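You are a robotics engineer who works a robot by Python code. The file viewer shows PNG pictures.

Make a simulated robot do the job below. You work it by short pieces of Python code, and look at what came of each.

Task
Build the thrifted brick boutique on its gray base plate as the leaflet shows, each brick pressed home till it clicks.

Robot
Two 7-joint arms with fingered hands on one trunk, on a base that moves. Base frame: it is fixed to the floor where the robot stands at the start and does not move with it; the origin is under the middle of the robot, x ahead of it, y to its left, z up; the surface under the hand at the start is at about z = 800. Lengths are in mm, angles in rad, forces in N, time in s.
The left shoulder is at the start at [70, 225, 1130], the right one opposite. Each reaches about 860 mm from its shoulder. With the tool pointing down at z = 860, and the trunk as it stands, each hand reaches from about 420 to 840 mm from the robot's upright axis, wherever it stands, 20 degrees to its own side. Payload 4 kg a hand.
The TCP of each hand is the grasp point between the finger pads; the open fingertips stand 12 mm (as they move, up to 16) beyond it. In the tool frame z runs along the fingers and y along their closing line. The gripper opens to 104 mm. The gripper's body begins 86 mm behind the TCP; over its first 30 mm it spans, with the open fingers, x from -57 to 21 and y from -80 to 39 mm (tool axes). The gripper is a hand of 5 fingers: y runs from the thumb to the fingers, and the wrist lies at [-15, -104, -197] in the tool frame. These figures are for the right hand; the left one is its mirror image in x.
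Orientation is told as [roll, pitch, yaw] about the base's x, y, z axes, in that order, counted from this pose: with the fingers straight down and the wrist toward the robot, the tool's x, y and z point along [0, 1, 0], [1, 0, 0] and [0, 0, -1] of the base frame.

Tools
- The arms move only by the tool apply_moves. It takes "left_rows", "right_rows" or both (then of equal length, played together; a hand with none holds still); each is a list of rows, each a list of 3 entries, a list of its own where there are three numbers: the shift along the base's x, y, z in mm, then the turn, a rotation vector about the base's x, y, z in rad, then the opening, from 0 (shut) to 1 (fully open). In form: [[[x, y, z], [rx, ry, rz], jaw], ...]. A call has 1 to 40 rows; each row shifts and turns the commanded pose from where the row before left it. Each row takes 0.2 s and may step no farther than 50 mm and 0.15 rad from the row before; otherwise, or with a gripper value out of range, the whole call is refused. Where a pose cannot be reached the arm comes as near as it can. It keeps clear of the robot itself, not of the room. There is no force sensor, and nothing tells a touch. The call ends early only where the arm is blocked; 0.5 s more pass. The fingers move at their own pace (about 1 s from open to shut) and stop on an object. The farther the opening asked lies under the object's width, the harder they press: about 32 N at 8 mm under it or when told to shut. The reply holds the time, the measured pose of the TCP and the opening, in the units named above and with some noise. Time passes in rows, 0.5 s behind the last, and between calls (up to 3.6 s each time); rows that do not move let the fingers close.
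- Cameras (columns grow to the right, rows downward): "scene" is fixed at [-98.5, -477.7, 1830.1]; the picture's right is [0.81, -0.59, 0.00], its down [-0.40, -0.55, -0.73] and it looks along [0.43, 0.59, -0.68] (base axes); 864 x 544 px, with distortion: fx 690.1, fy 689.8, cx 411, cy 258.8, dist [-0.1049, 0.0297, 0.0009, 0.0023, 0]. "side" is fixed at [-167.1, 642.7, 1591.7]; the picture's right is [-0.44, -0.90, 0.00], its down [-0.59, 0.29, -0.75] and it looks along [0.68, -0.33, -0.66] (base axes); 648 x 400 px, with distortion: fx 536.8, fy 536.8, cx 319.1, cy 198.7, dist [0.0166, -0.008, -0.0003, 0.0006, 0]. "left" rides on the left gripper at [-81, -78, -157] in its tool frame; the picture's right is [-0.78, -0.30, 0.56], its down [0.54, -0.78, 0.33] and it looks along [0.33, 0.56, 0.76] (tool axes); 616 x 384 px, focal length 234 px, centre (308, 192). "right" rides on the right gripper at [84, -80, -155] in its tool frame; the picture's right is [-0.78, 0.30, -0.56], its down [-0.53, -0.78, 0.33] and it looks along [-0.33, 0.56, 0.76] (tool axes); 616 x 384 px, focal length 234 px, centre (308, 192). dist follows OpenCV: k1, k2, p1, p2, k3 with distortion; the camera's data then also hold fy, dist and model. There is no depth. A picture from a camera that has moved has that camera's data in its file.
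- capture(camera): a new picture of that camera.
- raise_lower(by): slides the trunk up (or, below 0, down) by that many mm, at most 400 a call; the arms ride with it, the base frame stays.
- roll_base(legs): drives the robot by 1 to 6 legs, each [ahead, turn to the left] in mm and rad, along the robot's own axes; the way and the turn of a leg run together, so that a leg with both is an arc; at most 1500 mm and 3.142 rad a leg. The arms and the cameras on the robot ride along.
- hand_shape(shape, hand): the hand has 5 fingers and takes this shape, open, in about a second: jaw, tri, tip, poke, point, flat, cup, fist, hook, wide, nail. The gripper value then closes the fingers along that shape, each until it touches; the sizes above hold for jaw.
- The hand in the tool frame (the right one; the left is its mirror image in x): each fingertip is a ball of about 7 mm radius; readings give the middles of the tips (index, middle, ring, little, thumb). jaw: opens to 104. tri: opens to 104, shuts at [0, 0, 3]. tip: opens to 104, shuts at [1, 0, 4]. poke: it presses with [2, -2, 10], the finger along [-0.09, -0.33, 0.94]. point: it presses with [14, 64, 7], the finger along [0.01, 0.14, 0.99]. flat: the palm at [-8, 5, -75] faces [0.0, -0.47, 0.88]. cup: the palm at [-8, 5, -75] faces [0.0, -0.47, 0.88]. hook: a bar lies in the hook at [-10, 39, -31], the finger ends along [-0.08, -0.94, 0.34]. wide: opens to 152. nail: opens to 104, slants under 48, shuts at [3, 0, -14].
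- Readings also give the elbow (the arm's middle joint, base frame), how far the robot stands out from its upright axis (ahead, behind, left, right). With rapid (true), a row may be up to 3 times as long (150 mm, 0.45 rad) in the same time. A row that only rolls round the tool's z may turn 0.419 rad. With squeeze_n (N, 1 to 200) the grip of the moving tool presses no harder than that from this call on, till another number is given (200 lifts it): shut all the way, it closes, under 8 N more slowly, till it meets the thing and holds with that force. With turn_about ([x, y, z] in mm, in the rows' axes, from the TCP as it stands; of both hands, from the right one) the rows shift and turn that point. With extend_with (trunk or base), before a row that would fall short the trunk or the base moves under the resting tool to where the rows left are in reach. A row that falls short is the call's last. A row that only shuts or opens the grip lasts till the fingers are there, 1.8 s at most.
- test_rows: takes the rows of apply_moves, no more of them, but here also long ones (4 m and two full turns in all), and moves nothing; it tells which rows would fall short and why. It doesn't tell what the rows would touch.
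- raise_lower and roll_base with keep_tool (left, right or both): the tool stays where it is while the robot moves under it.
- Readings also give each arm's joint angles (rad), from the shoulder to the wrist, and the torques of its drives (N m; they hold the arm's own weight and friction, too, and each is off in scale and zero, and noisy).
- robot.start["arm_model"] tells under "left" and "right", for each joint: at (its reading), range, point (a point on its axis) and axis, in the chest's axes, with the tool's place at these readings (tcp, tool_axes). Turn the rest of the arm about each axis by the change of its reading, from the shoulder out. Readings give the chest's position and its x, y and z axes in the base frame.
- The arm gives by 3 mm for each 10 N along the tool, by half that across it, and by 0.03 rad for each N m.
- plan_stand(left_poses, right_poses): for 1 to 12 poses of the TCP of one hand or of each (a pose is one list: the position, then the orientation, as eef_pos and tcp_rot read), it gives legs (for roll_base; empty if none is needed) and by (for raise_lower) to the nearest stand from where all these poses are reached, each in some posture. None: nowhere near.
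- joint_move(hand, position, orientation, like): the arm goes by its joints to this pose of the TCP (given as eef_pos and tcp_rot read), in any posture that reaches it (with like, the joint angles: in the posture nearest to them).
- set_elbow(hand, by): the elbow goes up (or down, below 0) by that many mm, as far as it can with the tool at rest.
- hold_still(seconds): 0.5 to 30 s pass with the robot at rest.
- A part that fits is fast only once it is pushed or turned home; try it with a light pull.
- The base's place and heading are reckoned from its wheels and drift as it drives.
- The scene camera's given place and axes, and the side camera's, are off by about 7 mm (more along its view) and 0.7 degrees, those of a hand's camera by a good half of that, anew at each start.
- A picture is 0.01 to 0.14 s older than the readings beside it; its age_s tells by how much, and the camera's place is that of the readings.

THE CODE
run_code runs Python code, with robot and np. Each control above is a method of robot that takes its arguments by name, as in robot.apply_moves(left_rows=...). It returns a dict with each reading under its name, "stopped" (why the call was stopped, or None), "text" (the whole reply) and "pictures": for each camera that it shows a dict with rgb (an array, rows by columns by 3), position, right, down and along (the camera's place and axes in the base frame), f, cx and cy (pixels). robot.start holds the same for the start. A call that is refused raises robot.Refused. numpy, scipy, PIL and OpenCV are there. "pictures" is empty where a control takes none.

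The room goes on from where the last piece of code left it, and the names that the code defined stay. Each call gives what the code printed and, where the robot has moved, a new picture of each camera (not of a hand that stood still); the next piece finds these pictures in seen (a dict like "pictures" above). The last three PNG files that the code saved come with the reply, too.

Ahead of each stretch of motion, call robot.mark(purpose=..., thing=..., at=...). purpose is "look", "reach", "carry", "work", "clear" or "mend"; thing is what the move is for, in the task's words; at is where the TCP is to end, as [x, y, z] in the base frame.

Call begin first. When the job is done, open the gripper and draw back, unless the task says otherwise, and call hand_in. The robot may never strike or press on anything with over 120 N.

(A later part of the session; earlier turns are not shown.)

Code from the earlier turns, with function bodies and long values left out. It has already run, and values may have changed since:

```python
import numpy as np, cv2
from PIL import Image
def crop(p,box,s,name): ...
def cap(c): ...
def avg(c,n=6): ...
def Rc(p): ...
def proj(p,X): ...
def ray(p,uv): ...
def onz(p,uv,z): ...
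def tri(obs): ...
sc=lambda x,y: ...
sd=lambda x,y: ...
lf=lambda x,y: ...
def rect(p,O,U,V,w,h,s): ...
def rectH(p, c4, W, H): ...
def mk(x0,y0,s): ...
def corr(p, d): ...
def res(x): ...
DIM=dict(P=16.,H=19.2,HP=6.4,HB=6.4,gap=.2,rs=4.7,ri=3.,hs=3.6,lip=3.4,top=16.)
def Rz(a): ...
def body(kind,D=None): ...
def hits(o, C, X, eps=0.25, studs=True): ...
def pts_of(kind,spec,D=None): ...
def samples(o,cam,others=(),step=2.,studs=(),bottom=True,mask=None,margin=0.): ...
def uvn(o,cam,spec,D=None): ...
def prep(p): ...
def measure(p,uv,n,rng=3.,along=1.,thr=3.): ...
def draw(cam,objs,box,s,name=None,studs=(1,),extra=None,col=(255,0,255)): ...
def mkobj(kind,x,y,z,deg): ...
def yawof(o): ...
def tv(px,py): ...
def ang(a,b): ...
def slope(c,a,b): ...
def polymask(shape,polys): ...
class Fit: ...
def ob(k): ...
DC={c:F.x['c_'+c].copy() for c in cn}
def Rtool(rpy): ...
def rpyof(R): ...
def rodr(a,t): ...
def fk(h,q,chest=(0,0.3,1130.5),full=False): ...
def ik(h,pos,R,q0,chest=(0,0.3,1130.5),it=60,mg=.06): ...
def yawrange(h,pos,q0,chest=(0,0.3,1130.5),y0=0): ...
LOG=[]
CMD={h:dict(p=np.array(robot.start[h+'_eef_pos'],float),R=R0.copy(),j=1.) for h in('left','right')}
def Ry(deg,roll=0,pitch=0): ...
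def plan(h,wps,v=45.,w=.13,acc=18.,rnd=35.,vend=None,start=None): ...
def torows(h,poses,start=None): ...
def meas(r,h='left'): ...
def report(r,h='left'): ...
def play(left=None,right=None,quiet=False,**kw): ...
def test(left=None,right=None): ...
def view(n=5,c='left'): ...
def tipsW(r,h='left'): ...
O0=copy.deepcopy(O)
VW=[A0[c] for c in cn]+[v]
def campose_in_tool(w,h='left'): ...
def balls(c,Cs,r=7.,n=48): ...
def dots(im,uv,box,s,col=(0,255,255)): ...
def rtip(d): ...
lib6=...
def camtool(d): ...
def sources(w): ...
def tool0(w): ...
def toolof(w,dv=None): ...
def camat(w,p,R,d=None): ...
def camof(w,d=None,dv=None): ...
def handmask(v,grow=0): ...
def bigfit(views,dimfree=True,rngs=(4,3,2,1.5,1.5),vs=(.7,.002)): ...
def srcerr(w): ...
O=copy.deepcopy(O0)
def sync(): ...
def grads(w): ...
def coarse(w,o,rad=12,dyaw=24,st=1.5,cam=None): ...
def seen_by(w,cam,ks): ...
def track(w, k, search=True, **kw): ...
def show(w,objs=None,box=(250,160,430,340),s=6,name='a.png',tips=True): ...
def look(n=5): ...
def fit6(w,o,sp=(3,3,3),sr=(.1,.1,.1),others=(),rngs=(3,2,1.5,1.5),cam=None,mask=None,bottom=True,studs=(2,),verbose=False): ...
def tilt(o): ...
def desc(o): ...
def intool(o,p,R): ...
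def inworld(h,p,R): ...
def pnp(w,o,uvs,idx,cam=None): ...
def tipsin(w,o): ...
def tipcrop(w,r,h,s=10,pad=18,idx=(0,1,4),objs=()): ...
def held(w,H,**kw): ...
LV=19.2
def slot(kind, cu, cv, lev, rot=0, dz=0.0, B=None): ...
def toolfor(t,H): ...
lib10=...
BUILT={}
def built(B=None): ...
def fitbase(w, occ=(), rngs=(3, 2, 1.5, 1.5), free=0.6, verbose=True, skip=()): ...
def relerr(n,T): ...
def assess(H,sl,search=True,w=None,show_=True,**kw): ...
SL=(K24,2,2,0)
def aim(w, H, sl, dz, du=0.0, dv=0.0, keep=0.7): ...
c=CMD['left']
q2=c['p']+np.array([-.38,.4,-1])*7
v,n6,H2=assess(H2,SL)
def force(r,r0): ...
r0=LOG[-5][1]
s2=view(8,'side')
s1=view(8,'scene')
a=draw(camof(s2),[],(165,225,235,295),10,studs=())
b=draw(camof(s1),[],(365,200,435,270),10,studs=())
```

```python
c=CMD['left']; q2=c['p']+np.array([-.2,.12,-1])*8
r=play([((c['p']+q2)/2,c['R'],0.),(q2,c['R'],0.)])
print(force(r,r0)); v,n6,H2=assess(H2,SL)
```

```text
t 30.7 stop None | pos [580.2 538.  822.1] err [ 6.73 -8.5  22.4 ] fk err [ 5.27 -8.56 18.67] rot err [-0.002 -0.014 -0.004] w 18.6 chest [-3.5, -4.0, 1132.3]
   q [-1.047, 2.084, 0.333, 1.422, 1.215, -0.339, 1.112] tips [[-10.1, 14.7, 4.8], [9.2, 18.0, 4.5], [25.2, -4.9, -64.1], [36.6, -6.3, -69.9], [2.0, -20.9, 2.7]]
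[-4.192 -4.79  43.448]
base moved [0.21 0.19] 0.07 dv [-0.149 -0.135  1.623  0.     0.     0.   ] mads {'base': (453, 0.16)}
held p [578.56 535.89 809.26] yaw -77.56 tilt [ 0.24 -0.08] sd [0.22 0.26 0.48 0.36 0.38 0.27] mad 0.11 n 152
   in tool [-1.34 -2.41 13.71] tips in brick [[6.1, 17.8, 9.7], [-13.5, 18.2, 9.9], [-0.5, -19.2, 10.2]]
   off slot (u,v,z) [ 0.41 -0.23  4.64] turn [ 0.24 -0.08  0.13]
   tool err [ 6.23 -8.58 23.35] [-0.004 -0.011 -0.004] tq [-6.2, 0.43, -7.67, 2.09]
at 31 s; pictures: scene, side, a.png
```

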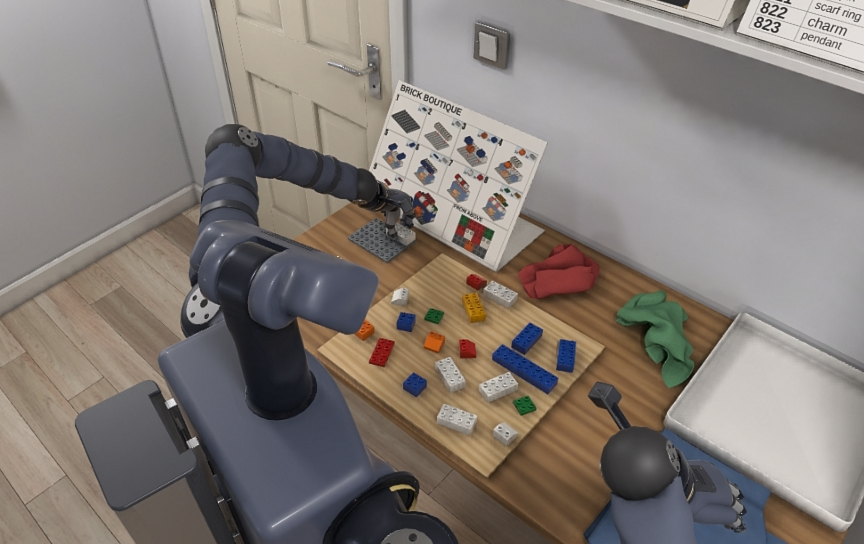

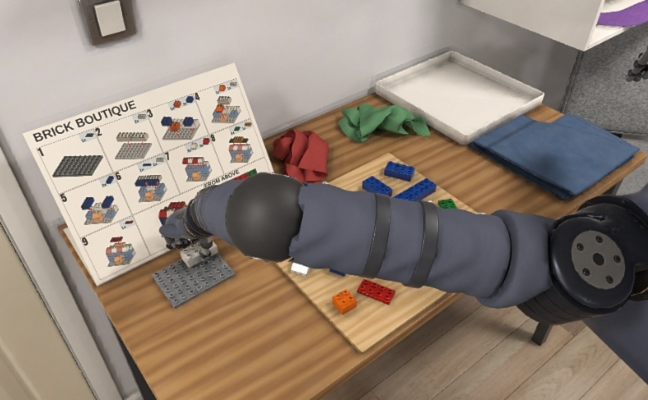

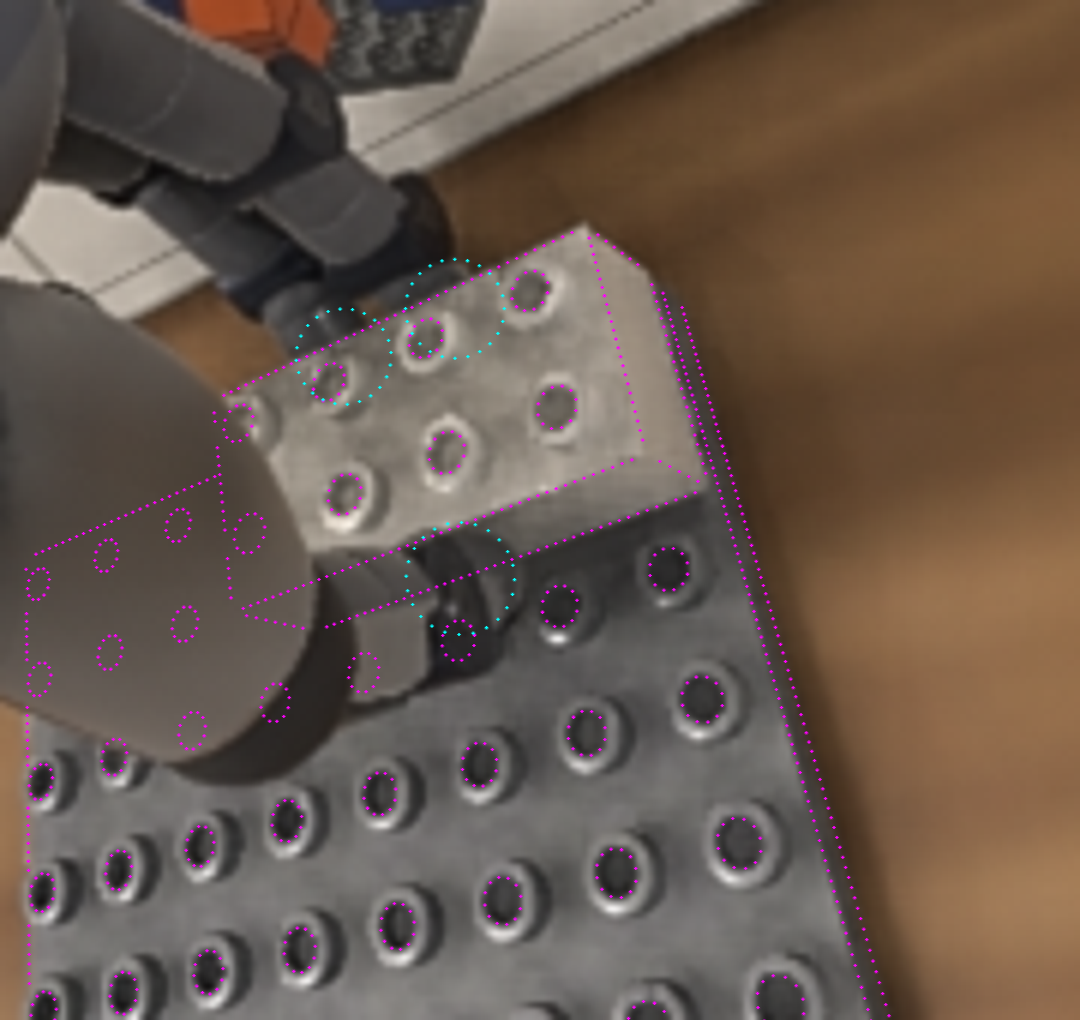

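```python
def wrench(r,r0):
    p,R,P,A=fk('left',r['left_joint angles'],r['chest position'],True); J=np.c_[np.cross(A,p-P)/1000,A@R[:,0],A@R[:,1]]
    dt=np.array(r['left_joint torques'])-np.array(r0['left_joint torques']); w=np.array([1,1,1,1.5,4,4,4])
    return -np.linalg.lstsq(J*w[:,None],dt*w,rcond=None)[0]
for c_,r_ in LOG[-5:]: print(wrench(r_,r0).round(2))
c=CMD['left']; p,R=toolof(v); q1=p+[0,0,-1.5]; Rg=c['R']
robot.mark(purpose='work',thing='white 2x4 brick',at=[578,536,838])
ps=plan('left',[(q1,None,0.)],v=12,acc=10,vend=4)+[(q1,Rg,0.),(q1,Rg,.40)]
T=slot(*SL); q2=np.r_[T['p'][:2],851.]
ps+=plan('left',[(q1+[0,0,22],None,.40),(q2,Ry(yawof(T)+90),.40)],v=20,acc=10,rnd=5,start=dict(p=q1,R=Rg,j=.4))
r=play(ps)
def inspect(sl,dz=2.,w=None,search=False,**kw):
    w=w or look(); o=slot(*sl); o['p']=o['p']+[0,0,dz]; fitbase(w,[o],**kw); o=slot(*sl); o['p']=o['p']+[0,0,dz]
    if search: o=coarse(w,o,rad=4.5,dyaw=9)
    n=fit6(w,o,sp=(3,3,3),sr=(.05,.05,.1),others=built(),rngs=(4,3,2,1.5,1.5)); print('brick',desc(n)); relerr(n,slot(*sl)); p,R=toolof(w)
    print('   tips in brick',tipsin(w,n),'tool err',(p-CMD['left']['p']).round(2)); show(w,[n,O['base']]+built(),box=(240,160,420,330),s=6); return w,n
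v,n6=inspect(SL,4.6)
```

```text
[-3.68  0.17  6.23 -0.45 -0.02]
[ 0.92 -1.42 12.27  0.56  0.21]
[-0.79 -2.43 18.33  0.03  0.14]
[-0.97 -4.86 29.03  0.38  0.24]
[-0.37 -4.43 42.84  1.02  0.32]
t 34.1 stop None | pos [579.7 536.5 852.2] err [1.   0.16 1.2 ] fk err [ 0.79  0.36 -0.35] rot err [-0.004  0.003  0.001] w 40.9 chest [0.1, 0.1, 1131.1]
   q [-0.948, 2.046, 0.347, 1.41, 1.656, -0.396, 0.513] tips [[-9.1, 28.3, 3.7], [9.1, 28.4, 4.0], [25.0, -6.5, -55.6], [36.1, -8.0, -61.6], [-0.1, -29.6, 3.2]]
base moved [-0.55 -0.28] -0.03 dv [ 0.381  0.193  0.022 -0.001  0.    -0.   ] mads {'base': (488, 0.17)}
brick p [578.02 535.41 809.76] yaw -77.87 tilt [ 0.63 -0.64] sd [0.19 0.21 0.37 0.33 0.29 0.18] mad 0.10 n 234
   off slot (u,v,z) [ 0.6  -0.25  5.14] turn [ 0.63 -0.64 -0.15]
   tips in brick [[8.7, 30.6, 37.5], [-9.5, 30.6, 37.3], [-0.1, -27.3, 38.9]] tool err [1.   0.16 0.45]
at 34 s; pictures: scene, right, left, side, a.png
```

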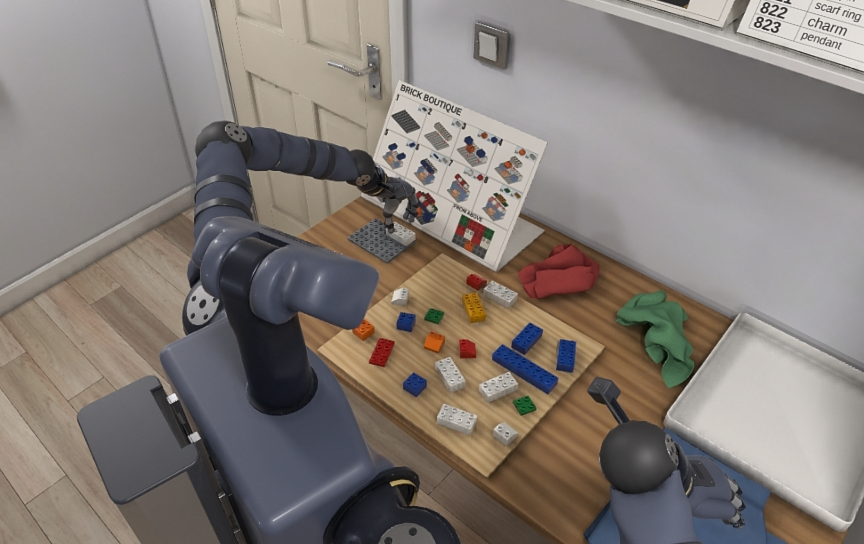

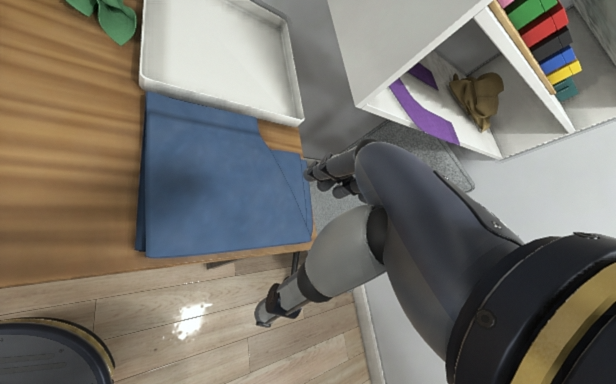

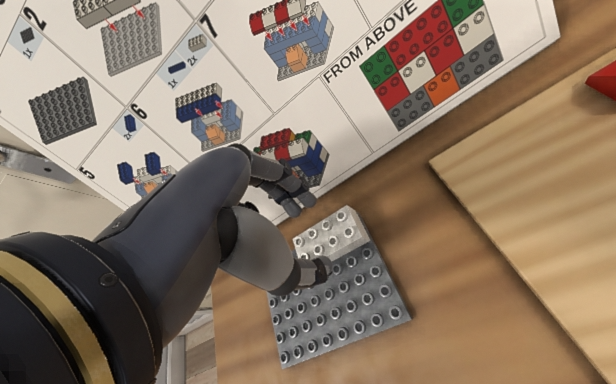

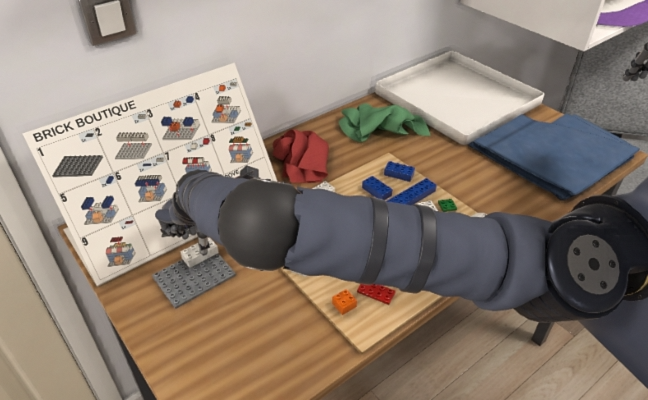

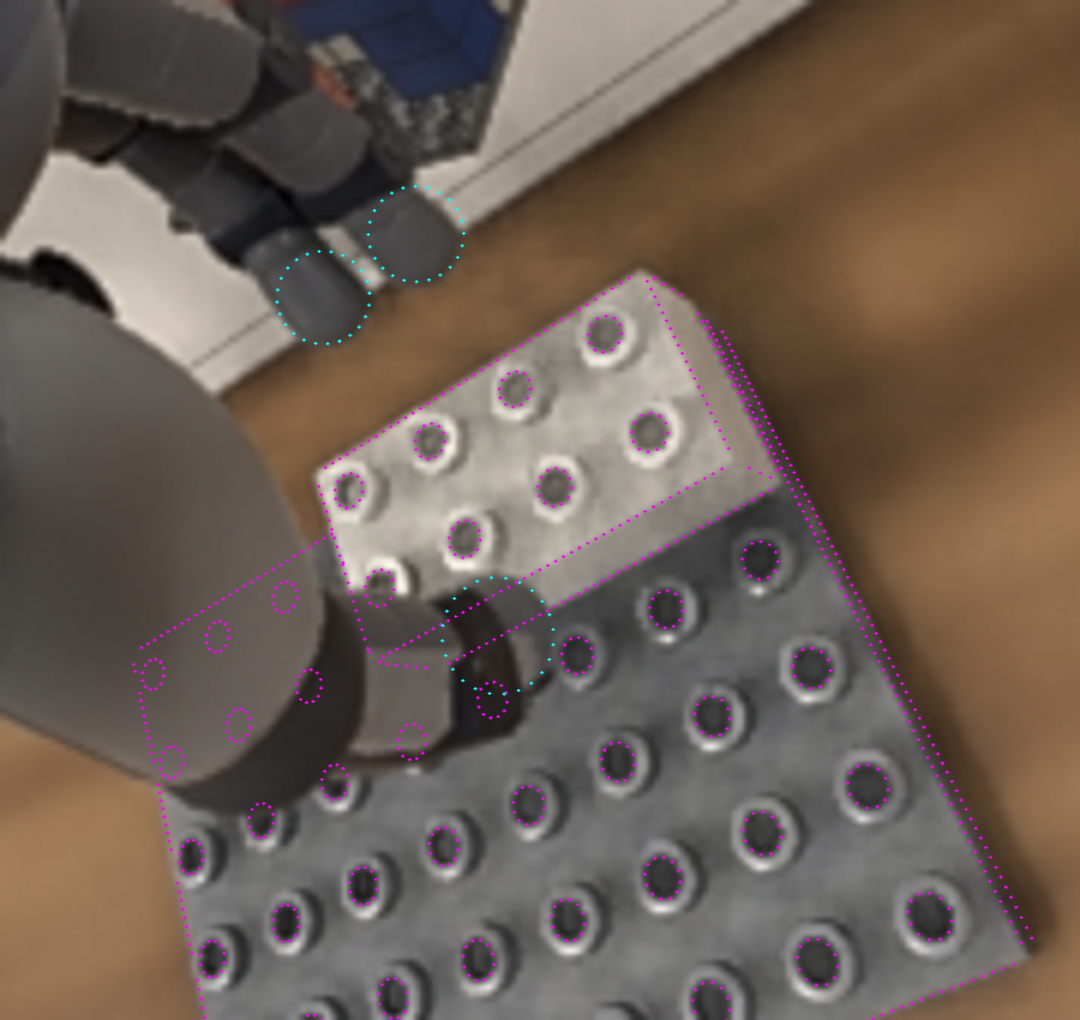

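```python
rfree=r; c=CMD['left']; Vv=O['base']['R'][:,1]
q1=np.r_[n6['p'][:2],851.]-2.5*Vv-[.7,0,0]; q2=q1+[0,0,-6]; q3=q2+np.array([-.25,.25,-1])*11
ps=[(q1,c['R'],0.),(q1,c['R'],0.),(q1,c['R'],0.)]+plan('left',[(q2,None,0.),(q3,None,0.)],v=5,acc=4,rnd=1,vend=3,start=dict(p=q1,R=c['R'],j=0.))
r=play(ps,squeeze_n=10); print(wrench(r,rfree).round(2))
v,n6=inspect(SL,2.5)
```

```text
t 36.1 stop None | pos [577.3 535.1 844.8] err [ 5.17 -2.53 10.8 ] fk err [ 4.62 -1.9   7.94] rot err [-0.001 -0.022 -0.003] w 0.1 chest [-0.7, -0.9, 1130.9]
   q [-0.955, 2.04, 0.326, 1.426, 1.592, -0.346, 0.578] tips [[-8.8, 3.8, 3.9], [8.8, 5.1, 2.9], [25.2, -6.8, -58.3], [36.4, -8.4, -63.9], [0.3, -1.9, 2.8]]
[ 8.35  0.   13.29  0.64 -0.05]
base moved [-0.13  0.07] -0.14 dv [ 0.087 -0.049  1.389  0.001  0.     0.   ] mads {'base': (529, 0.18)}
brick p [577.81 535.49 809.26] yaw -78.02 tilt [ 0.37 -0.13] sd [0.21 0.26 0.64 0.32 0.39 0.19] mad 0.09 n 188
   off slot (u,v,z) [ 0.48 -0.25  4.64] turn [ 0.37 -0.13 -0.16]
   tips in brick [[9.2, 3.9, 31.5], [-8.4, 5.1, 32.5], [0.1, -1.8, 32.5]] tool err [ 5.55 -2.45 10.61]
at 36 s; pictures: scene, left, side, a.png
```

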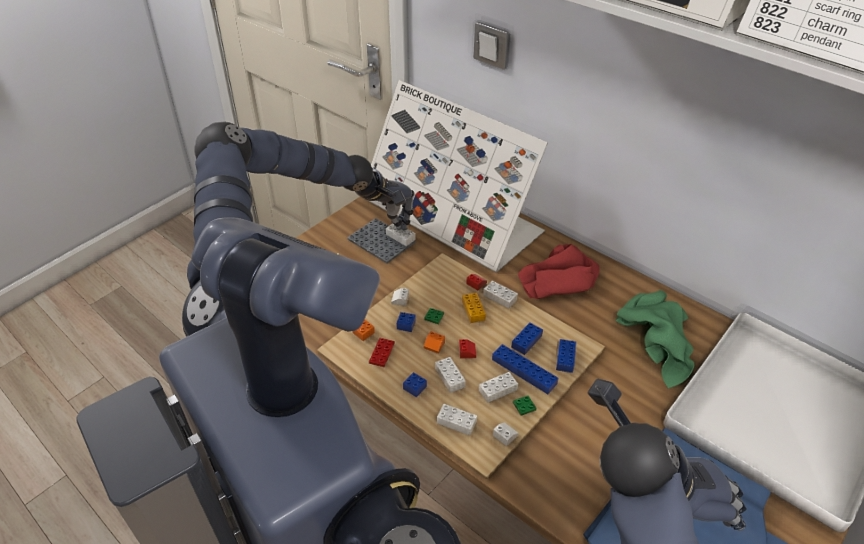

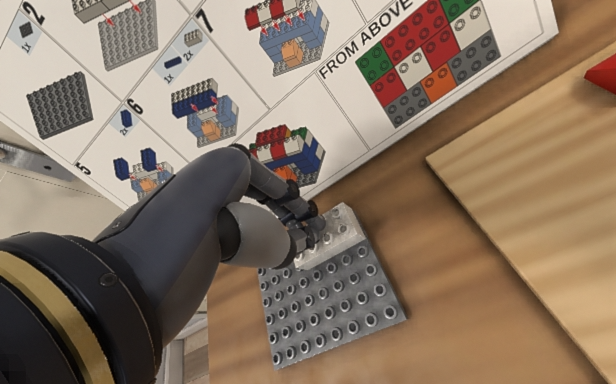

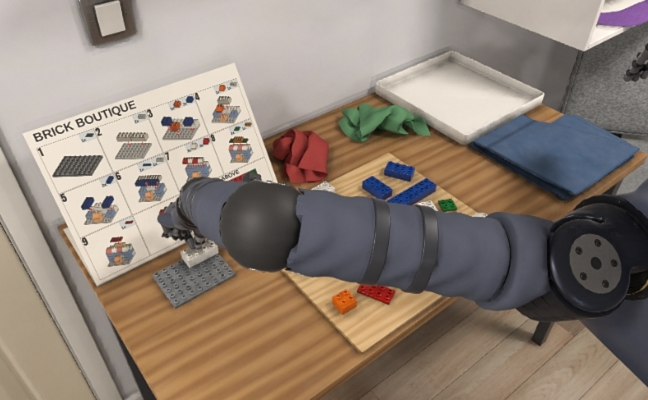

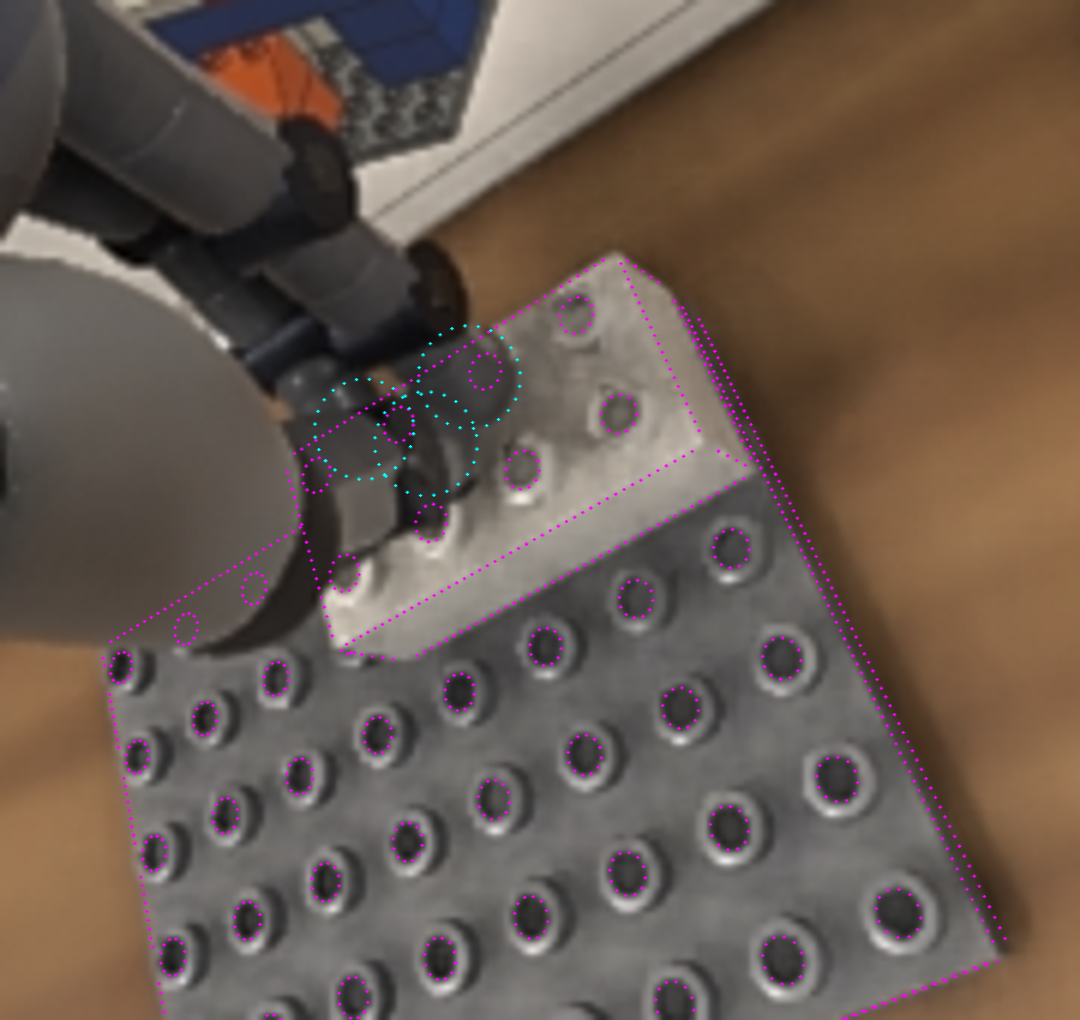

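```python
c=CMD['left']; q2=c['p']+np.array([-.08,.25,-1])*9
r=play([((c['p']+q2)/2,c['R'],0.),(q2,c['R'],0.)]); print(wrench(r,rfree).round(2))
v,n6=inspect(SL,2.5)
```

```text
t 37.0 stop None | pos [579.6 534.4 842.7] err [ 8.19 -5.48 17.7 ] fk err [ 6.09 -4.46 14.2 ] rot err [-0.007 -0.035 -0.004] w 0.1 chest [-2.4, -2.1, 1132.0]
   q [-0.976, 2.042, 0.333, 1.415, 1.593, -0.323, 0.578] tips [[-7.3, 3.8, 4.3], [8.8, 5.1, 2.9], [25.0, -5.8, -63.4], [35.8, -6.8, -69.8], [0.3, -1.9, 2.8]]
[11.32  0.36 22.83  1.   -0.1 ]
base moved [-0.3  -0.21] 0.03 dv [ 0.209  0.146  0.97   0.     0.001 -0.   ] mads {'base': (536, 0.17)}
brick p [576.94 535.11 808.27] yaw -78.12 tilt [-8.2  -0.71] sd [0.21 0.25 0.58 0.33 0.4  0.22] mad 0.13 n 184
   off slot (u,v,z) [ 0.55 -0.86  3.65] turn [-8.2  -0.69 -0.34]
   tips in brick [[8.1, 1.8, 30.5], [-8.0, 2.8, 32.1], [0.5, -4.1, 30.9]] tool err [ 7.75 -4.7  17.34]
at 37 s; pictures: scene, side, a.png
```

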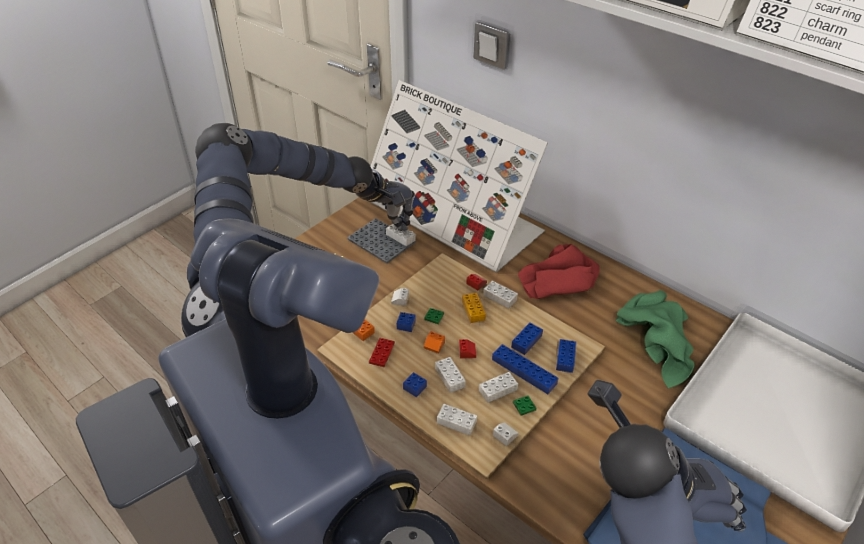

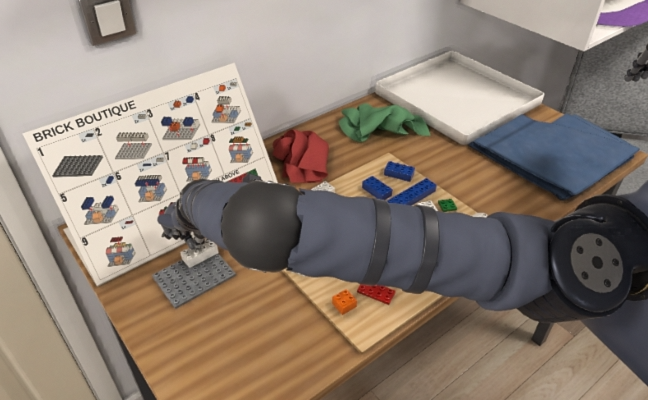

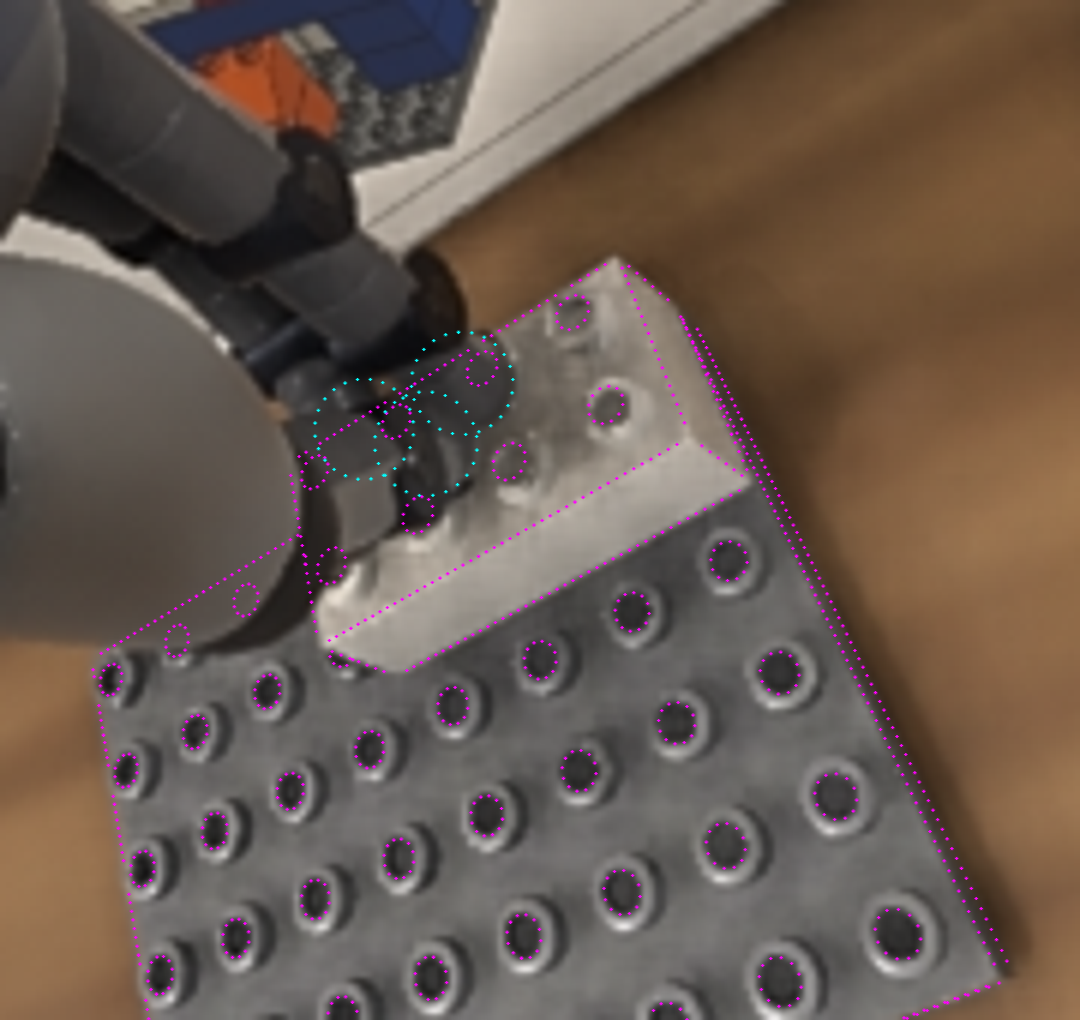

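```python
for c_,r_ in LOG[-10:]:
    print(r_['t'],r_['left_joint torques'],r_['left_joint angles'])
for r_ in (LOG[-2][1],LOG[-1][1]):
    p,R,P,A=fk('left',r_['left_joint angles'],r_['chest position'],True); J=np.cross(A,p-P)/1000
    f=force(r_,rfree); print(f, np.array(r_['left_joint torques'])-rfree['left_joint torques']+J@f); 
print(J); print(A)
# joint aims from the commanded pose, nearest posture
for c_,r_ in LOG[-9:]:
    q=np.array(r_['left_joint angles']); qc,ok=ik('left',c_['left']['p'],c_['left']['R'],q,r_['chest position']); print((q-qc).round(4))
```

```text
24.8 [12.04, 7.9, 7.76, -2.19, -0.2, 0.48, 0.19] [-0.841, 2.063, 0.321, 1.878, 1.147, -0.386, 0.862]
26.9 [14.12, 8.07, 7.04, -2.96, -0.35, 0.42, 0.24] [-0.983, 2.073, 0.33, 1.445, 1.318, -0.386, 0.965]
27.8 [11.44, 7.64, 6.46, -2.12, -0.08, 0.37, 0.14] [-1.014, 2.077, 0.347, 1.442, 1.246, -0.387, 1.068]
28.6 [8.02, 5.18, 3.27, -1.59, -0.14, -0.3, 0.12] [-1.021, 2.07, 0.349, 1.44, 1.227, -0.379, 1.08]
29.2 [5.08, 4.52, 0.85, -0.98, 0.02, -0.87, 0.0] [-1.033, 2.068, 0.353, 1.438, 1.213, -0.368, 1.091]
29.9 [0.3, 2.33, -3.5, -0.51, 0.13, -1.61, -0.29] [-1.04, 2.068, 0.351, 1.429, 1.222, -0.358, 1.086]
30.7 [-6.2, 0.43, -7.67, 2.09, 0.35, -2.08, -0.39] [-1.047, 2.084, 0.333, 1.422, 1.215, -0.339, 1.112]
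34.1 [13.02, 8.04, 7.3, -3.67, -0.19, 0.65, 0.13] [-0.948, 2.046, 0.347, 1.41, 1.656, -0.396, 0.513]
36.1 [4.79, 4.05, -0.33, -0.58, -0.2, -1.62, -0.14] [-0.955, 2.04, 0.326, 1.426, 1.592, -0.346, 0.578]
37.0 [-0.58, 1.9, -4.47, 1.42, -0.2, -2.81, -0.32] [-0.976, 2.042, 0.333, 1.415, 1.593, -0.323, 0.578]
[ 5.386 -0.526 14.12 ] [ 0.496  0.054 -0.909  0.191 -0.095  0.128 -0.016]
[ 6.707 -0.52  24.139] [ 0.678 -0.04  -1.228  0.281 -0.138  0.201 -0.069]
[[ 0.293 -0.     0.51 ]
 [ 0.259 -0.258  0.175]
 [ 0.341 -0.24   0.337]
 [-0.14  -0.463 -0.17 ]
 [-0.005 -0.095 -0.006]
 [ 0.179 -0.083  0.1  ]
 [ 0.019 -0.032  0.01 ]]
[[ 0.    -1.    -0.   ]
 [ 0.561  0.    -0.828]
 [-0.376 -0.891 -0.255]
 [-0.514  0.429 -0.743]
 [-0.82   0.008  0.572]
 [-0.24  -0.912 -0.331]
 [-0.613 -0.122  0.781]]
[-0.002  0.003  0.     0.001 -0.001  0.    -0.001]
[ 0.005  0.003 -0.     0.002  0.013 -0.001 -0.012]
[ 0.017 -0.    -0.002  0.007  0.011 -0.005 -0.013]
[ 0.019 -0.001  0.     0.013  0.004 -0.005 -0.007]
[ 0.037 -0.003 -0.002  0.024  0.011 -0.019 -0.011]
[ 0.045 -0.021  0.03   0.03   0.045 -0.051 -0.07 ]
[-0.009  0.     0.01  -0.009  0.018 -0.004 -0.018]
[ 0.017 -0.002  0.     0.006 -0.011  0.004  0.012]
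[ 0.039 -0.006 -0.006  0.019 -0.026  0.002  0.026]
at 37 s; pictures: none, as the robot has not moved
```

```python
lib6b=lib6.replace("pr['c_left']=(np.r_[0,0,0,-ROT1],[.3,.3,.8,.006,.006,.006])","pr['c_left']=(np.r_[0,0,-3.2,-ROT1],[.3,.3,.5,.006,.006,.006])")
exec(lib6b)
old=O0['base']['p'].copy(); DC['left'][2]=-3.2
for k in O0: O0[k]['p']=O0[k]['p']+[-1.9,-.6,2.4]
F=bigfit(VW); O['W1']['on']='plate'; O['base']['on']='table'; sync(); O['base']['p']=O['base']['p']+O0['base']['p']-old
v.pop('dv'); O['base']['p']; fitbase(v,[n6],free=2)
n6=fit6(v,dict(n6,p=n6['p']+O0['base']['p']-old),rngs=(3,2,1.5,1.5)); relerr(n6,slot(*SL)); print(tipsin(v,n6)); print(O['base']['p'])
```

```text
n 14760 mad 0.177
c_scene [-5.882 -3.781 -8.549  0.015 -0.014  0.007] [2.434 1.407 1.741 0.001 0.002 0.002]
c_right [ 9.218  3.812  5.82   0.     0.006 -0.003] [0.751 0.711 0.727 0.001 0.001 0.002]
c_left [-0.103  0.053 -2.979  0.     0.002  0.001] [0.295 0.296 0.487 0.001 0.001 0.002]
c_side [ 6.676  2.94   1.41  -0.006 -0.003 -0.001] [1.881 1.14  1.211 0.001 0.002 0.001]
base [538.602 560.083  -1.359] [0.642 0.524 0.002]
z [810.35  800.676] [0.606 0.616]
dim [16.005 18.516  5.747  6.4    0.482  6.468 15.79   4.432  4.7    2.641] [0.018 0.047 0.096 0.001 0.025 0.071 0.035 0.029 0.5   0.01 ]
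v2 [ 0.223  0.378 -1.286 -0.001  0.    -0.   ] [0.43  0.448 0.39  0.001 0.001 0.001]
v4 [ 0.187 -0.081  0.325 -0.     0.     0.   ] [0.323 0.331 0.315 0.001 0.001 0.001]
v5 [ 0.16   0.08   0.965  0.001 -0.002  0.   ] [0.324 0.335 0.322 0.001 0.001 0.001]
v6 [ 0.023 -0.407  0.006 -0.001 -0.     0.   ] [0.32  0.321 0.318 0.001 0.001 0.001]
v7 [-0.508  0.615 -0.126  0.     0.002 -0.   ] [0.325 0.331 0.325 0.001 0.001 0.001]
base moved [ 0.06 -0.82] 0.05 dv [-0.004  0.051  1.021  0.001  0.    -0.   ] mads {'base': (552, 0.16)}
   off slot (u,v,z) [ 0.6  -0.94  3.66] turn [-8.34 -0.76 -0.4 ]
[[7.1, 3.9, 28.3], [-9.0, 4.9, 30.0], [-0.5, -2.0, 28.8]]
[537.871 558.92  800.676]
at 37 s; pictures: none, as the robot has not moved
```

```python
PD=np.array([-.42,.28,-1]); c=CMD['left']; T=slot(*SL); Vv=T['R'][:,1]; U=T['R'][:,0]
p,R=toolof(v); print(p,T['p'])
up=np.r_[p[:2]-[.5,0],850.]; q1=np.r_[(T['p']-8.5*Vv)[:2],850.]; q2=q1+[0,0,-4]; q3=q2+PD*20
ps=plan('left',[(p+[0,0,1],None,0.),(up,None,0.),(q1,None,0.),(q2,None,0.)],v=8,acc=6,rnd=2,vend=3)
ps+=plan('left',[(q3,None,0.)],v=6,acc=5,vend=4,start=dict(p=q2,R=c['R'],j=0.))
r=play(ps); print(force(r,rfree).round(2))
v,n6=inspect(SL,1.5)
```

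```text
[578.953 535.079 842.392] [575.918 534.417 807.076]
t 39.7 stop None | pos [566.  532.1 839.9] err [ 6.79 -6.12 13.9 ] fk err [ 4.76 -6.43 13.03] rot err [-0.006 -0.029 -0.004] w 0.1 chest [-2.3, -3.0, 1130.6]
   q [-0.902, 2.026, 0.26, 1.473, 1.538, -0.319, 0.634] tips [[-8.4, 1.9, 4.5], [8.8, 5.1, 2.9], [25.0, -4.8, -65.9], [37.1, -5.1, -71.2], [1.7, -1.3, 2.1]]
[ 2.74 -2.83 23.2 ]
base moved [-0.03  0.02] 0.04 dv [ 0.018 -0.012  1.523  0.001  0.001 -0.   ] mads {'base': (492, 0.15)}
brick p [575.77 534.14 808.29] yaw -77.70 tilt [-0.52 -0.47] sd [0.23 0.45 0.89 0.43 0.51 0.29] mad 0.09 n 144
   off slot (u,v,z) [ 0.28 -0.2   1.22] turn [-0.52 -0.47  0.04]
   tips in brick [[8.2, -9.1, 28.9], [-9.0, -5.9, 30.5], [-1.9, -12.3, 31.1]] tool err [ 5.93 -5.93 15.64]
at 40 s; pictures: scene, left, side, a.png
```

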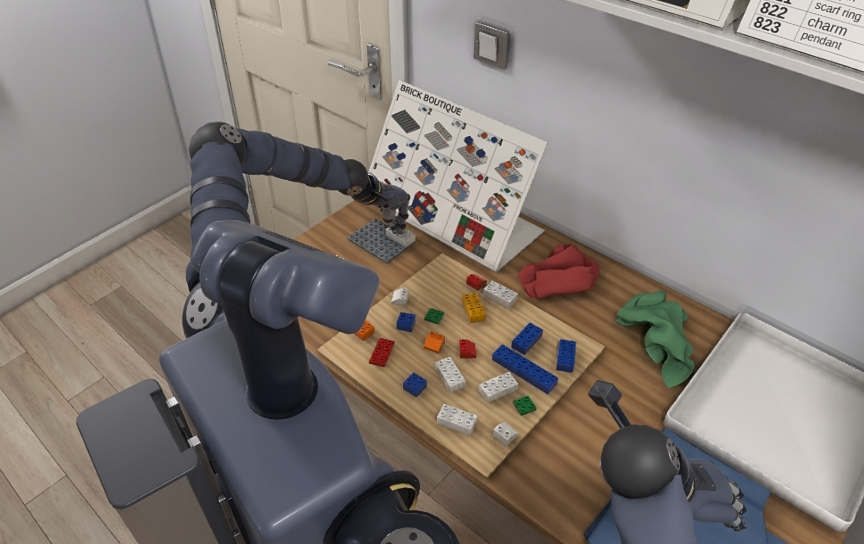

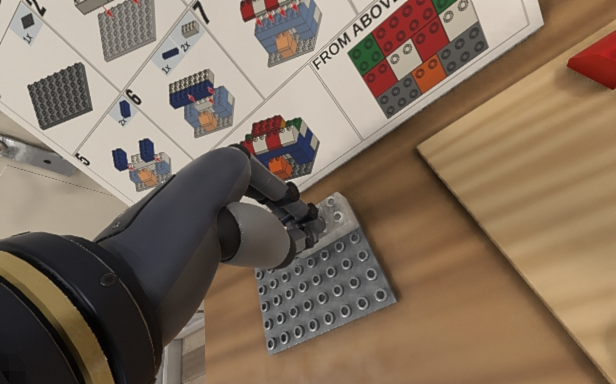

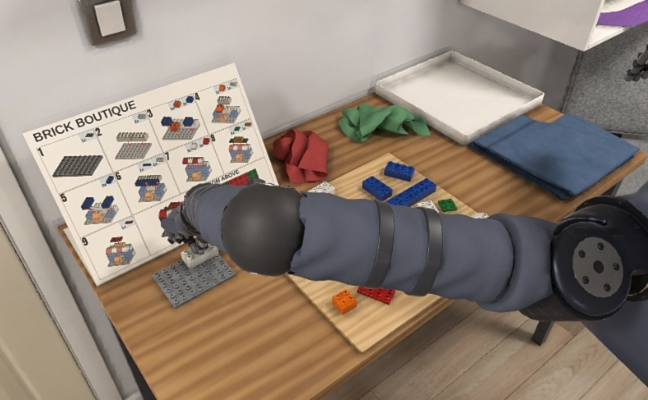

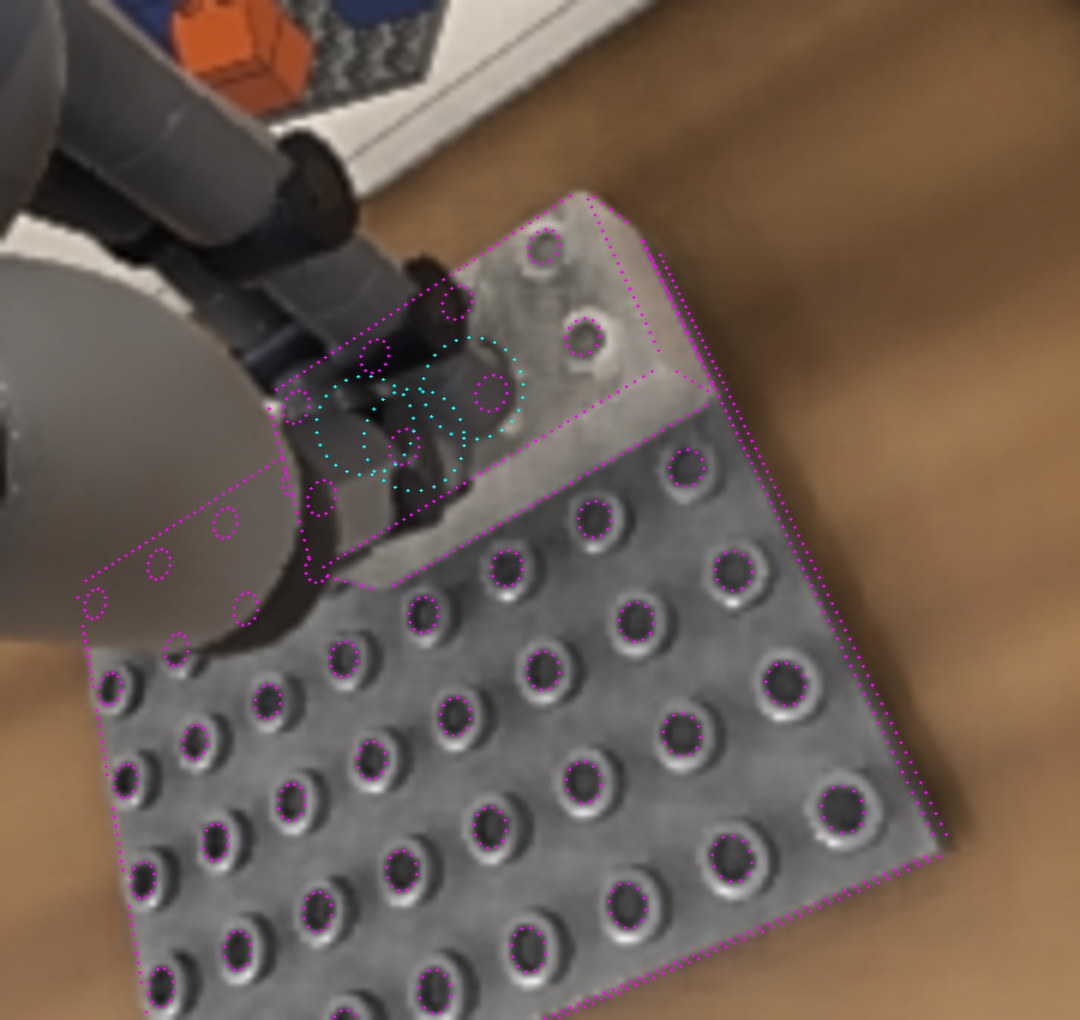

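```python
def seatfit(w,sl,dz=1.,others=None):
    o=slot(*sl); o['p']=o['p']+[0,0,dz]
    n=fit6(w,o,sp=(.05,.05,3),sr=(.05,.05,.002),others=built() if others is None else others,rngs=(2,1.5,1.5)); e=(n['p']-slot(*sl)['p'])[2]
    n2=fit6(w,o,sp=(.05,.05,3),sr=(.001,.001,.002),others=built() if others is None else others,rngs=(2,1.5,1.5))
    print('   seat dz %.2f tilt %s mad %.2f | level: dz %.2f mad %.2f n %d'%(e,tilt(n).round(1),n['mad'],(n2['p']-slot(*sl)['p'])[2],n2['mad'],n2['n'])); return n
seatfit(v,SL)
c=CMD['left']; q2=c['p']+PD*9
r=play([((c['p']+q2)/2,c['R'],0.),(q2,c['R'],0.)]); print(force(r,rfree).round(2))
v,n6=inspect(SL,1.); seatfit(v,SL);
```

```text
seat dz 0.77 tilt [-0.6 -0.2] mad 0.14 | level: dz 1.07 mad 0.17 n 144
t 40.3 stop None | pos [565.7 532.2 839.7] err [10.27 -8.54 22.7 ] fk err [ 8.78 -9.57 20.81] rot err [-0.006 -0.042 -0.008] w 0.1 chest [-2.5, -4.8, 1131.1]
   q [-0.906, 2.019, 0.258, 1.473, 1.52, -0.298, 0.646] tips [[-8.4, 1.9, 4.5], [8.8, 5.1, 2.9], [25.0, -4.8, -65.9], [37.1, -5.1, -71.2], [1.7, -1.3, 2.1]]
[ 1.39 -4.47 37.78]
base moved [ 0.11 -0.18] -0.09 dv [-0.076  0.122  2.068  0.     0.     0.   ] mads {'base': (494, 0.14)}
brick p [575.7  533.82 808.51] yaw -77.66 tilt [-0.49 -0.3 ] sd [0.22 0.46 0.89 0.43 0.48 0.29] mad 0.11 n 145
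   off slot (u,v,z) [ 0.33 -0.36  1.43] turn [-0.49 -0.3   0.17]
   tips in brick [[8.0, -9.1, 28.6], [-9.2, -5.8, 30.1], [-2.2, -12.3, 30.7]] tool err [ 9.56 -8.59 24.46]
   seat dz 0.67 tilt [-0.7 -0.2] mad 0.14 | level: dz 1.00 mad 0.18 n 146
at 40 s; pictures: scene, side, a.png
```

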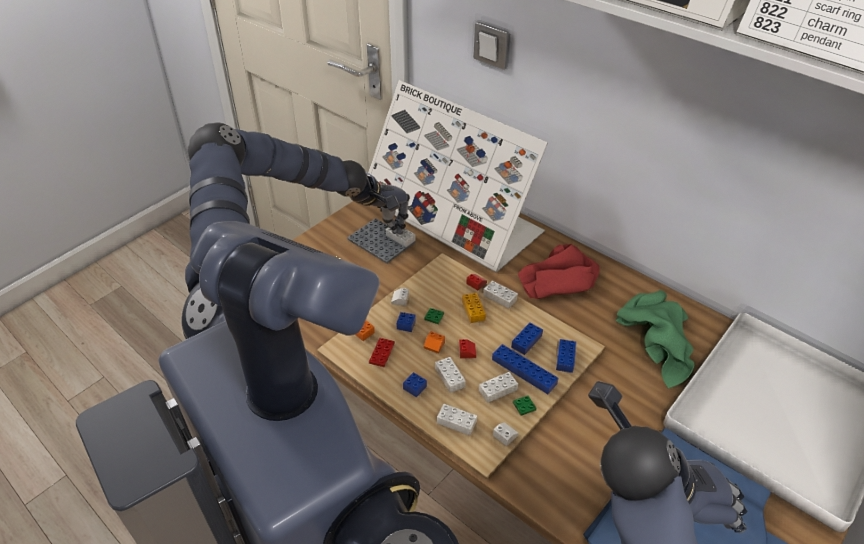

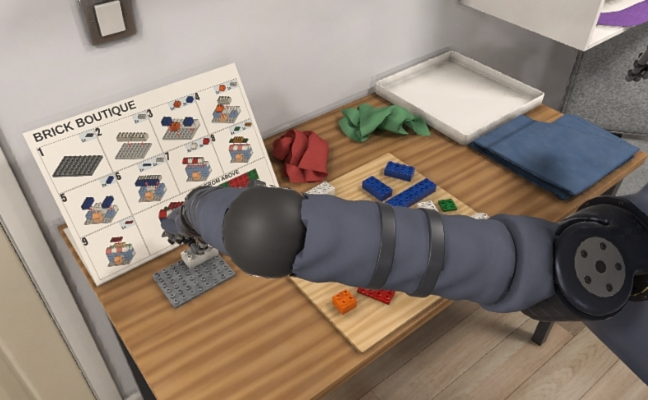

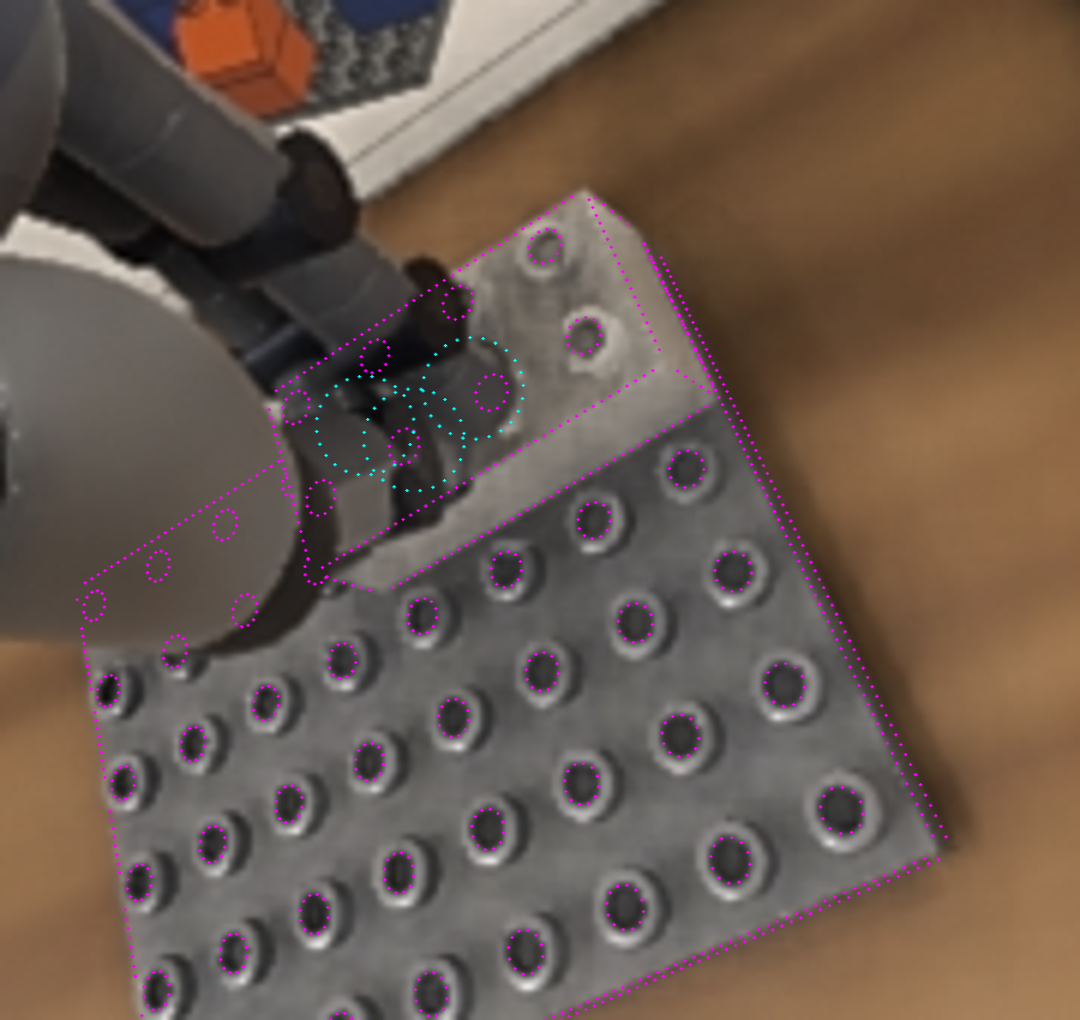

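```python
BUILT['W1']=SL; DIM['HB']=6.4; SEAT=.7
lib11=r'''
def slot(kind,cu,cv,lev,rot=0,dz=0.,B=None):
    B=B or O['base']
    return dict(kind=kind,p=B['p']+B['R']@np.array([16*cu,16*cv,DIM['HB']+SEAT+lev*LV+dz]),R=B['R']@Rz(np.radians(rot)))
def sdist(o,X):
    # distance from points to a brick's body (studs as a lid)
    V,F,E,st,h=body(o['kind']); x=(np.atleast_2d(X)-o['p'])@o['R']; a,b=V[:,0].max(),V[:,1].max()
    q=np.c_[np.abs(x[:,0])-a,np.abs(x[:,1])-b,x[:,2]-h]; d=np.linalg.norm(np.maximum(q,0),axis=1)+np.minimum(q.max(1),0)
    if o['kind'][0]=='s': d=np.maximum(d,x@F[3][0]-F[3][1])
    for s_ in st:
        q=np.c_[np.linalg.norm(x[:,:2]-s_,axis=1)-DIM['rs'],np.abs(x[:,2]-h-2.2)-2.2]; d=np.minimum(d,np.linalg.norm(np.maximum(q,0),axis=1)+np.minimum(q.max(1),0))
    return d
def fingerballs(wd,xs=(-8.8,8.8)):
    y=wd/2+7.5; B=[(0,-y,3,7.5),(0,-y-5,-10,10)]
    for x in xs: B+=[(x,y,4,7),(x,y+11,-5,9)]
    return np.array(B,float)
def clearance(p,R,wd,skip=(),xs=(-8.8,8.8),objs=None):
    B=fingerballs(wd,xs); X=B[:,:3]@R.T+p; out={}
    for k,o in (objs or {k:o for k,o in O.items() if o.get('on','board')=='board'}).items():
        if k in skip: continue
        d=(sdist(o,X)-B[:,3]).min()
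        if d<10: out[k]=round(float(d),1)
    return out
def unload(w,up=8.):
    p,R=toolof(w); return [(p+[0,0,1],None,None),(p+[0,0,up],None,None)]
def nearyaw(a,ref,step=180): return a+step*np.round((ref-a)/step)
def grasp_pose(k,yw,zb=10.5,dx=0.,dy=0.):
    o=O[k]; R=Ry(yw); g=o['p']+R[:,0]*dx+R[:,1]*dy; g[2]=o['p'][2]+zb+4; return g,R
def descend(w,k,yw,wd,**kw):
    g,R=grasp_pose(k,yw,**kw); print('clear',clearance(g,R,wd,skip=(k,)))
    p,Rm=toolof(w); e=(p-w['cmd']['p'])*.6; g=g-e
    return play(plan('left',[(np.r_[g[:2],max(g[2]+20,min(CMD['left']['p'][2]-6,g[2]+28))],R,wd/104),(g,None,wd/104)],v=22,acc=9,rnd=6,vend=3))
'''
open('lib11.py','w').write(lib11); exec(lib11)
exec(lib10.replace("BUILT={}\n","").replace("[.5,.5,.8]+[.002]*3","[.5,.5,1.5]+[.002]*3"))
k='W2'; yw=nearyaw(yawof(O[k])+90,0); g,R=grasp_pose(k,yw); print(g,yw,clearance(g,R,46,skip=(k,)))
p,_=toolof(v)
pl=plan('left',unload(v)+[(p+[0,-10,40],None,.1),(g+[-5,30,60],R,46/104),(g+[0,0,38],None,None)],v=45,acc=14,rnd=25); print(len(pl)); test(pl)
```

```text
[629.76  249.426 824.85 ] 15.970111747399486 {}
12
every row is in reach
left fingertips at the last pose, as now bent (base frame): [[634.0, 242.0, 859.0], [632.0, 259.0, 860.0], [618.0, 272.0, 929.0], [615.0, 284.0, 934.0], [627.0, 250.0, 861.0]]
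at 40 s; pictures: scene, side
```

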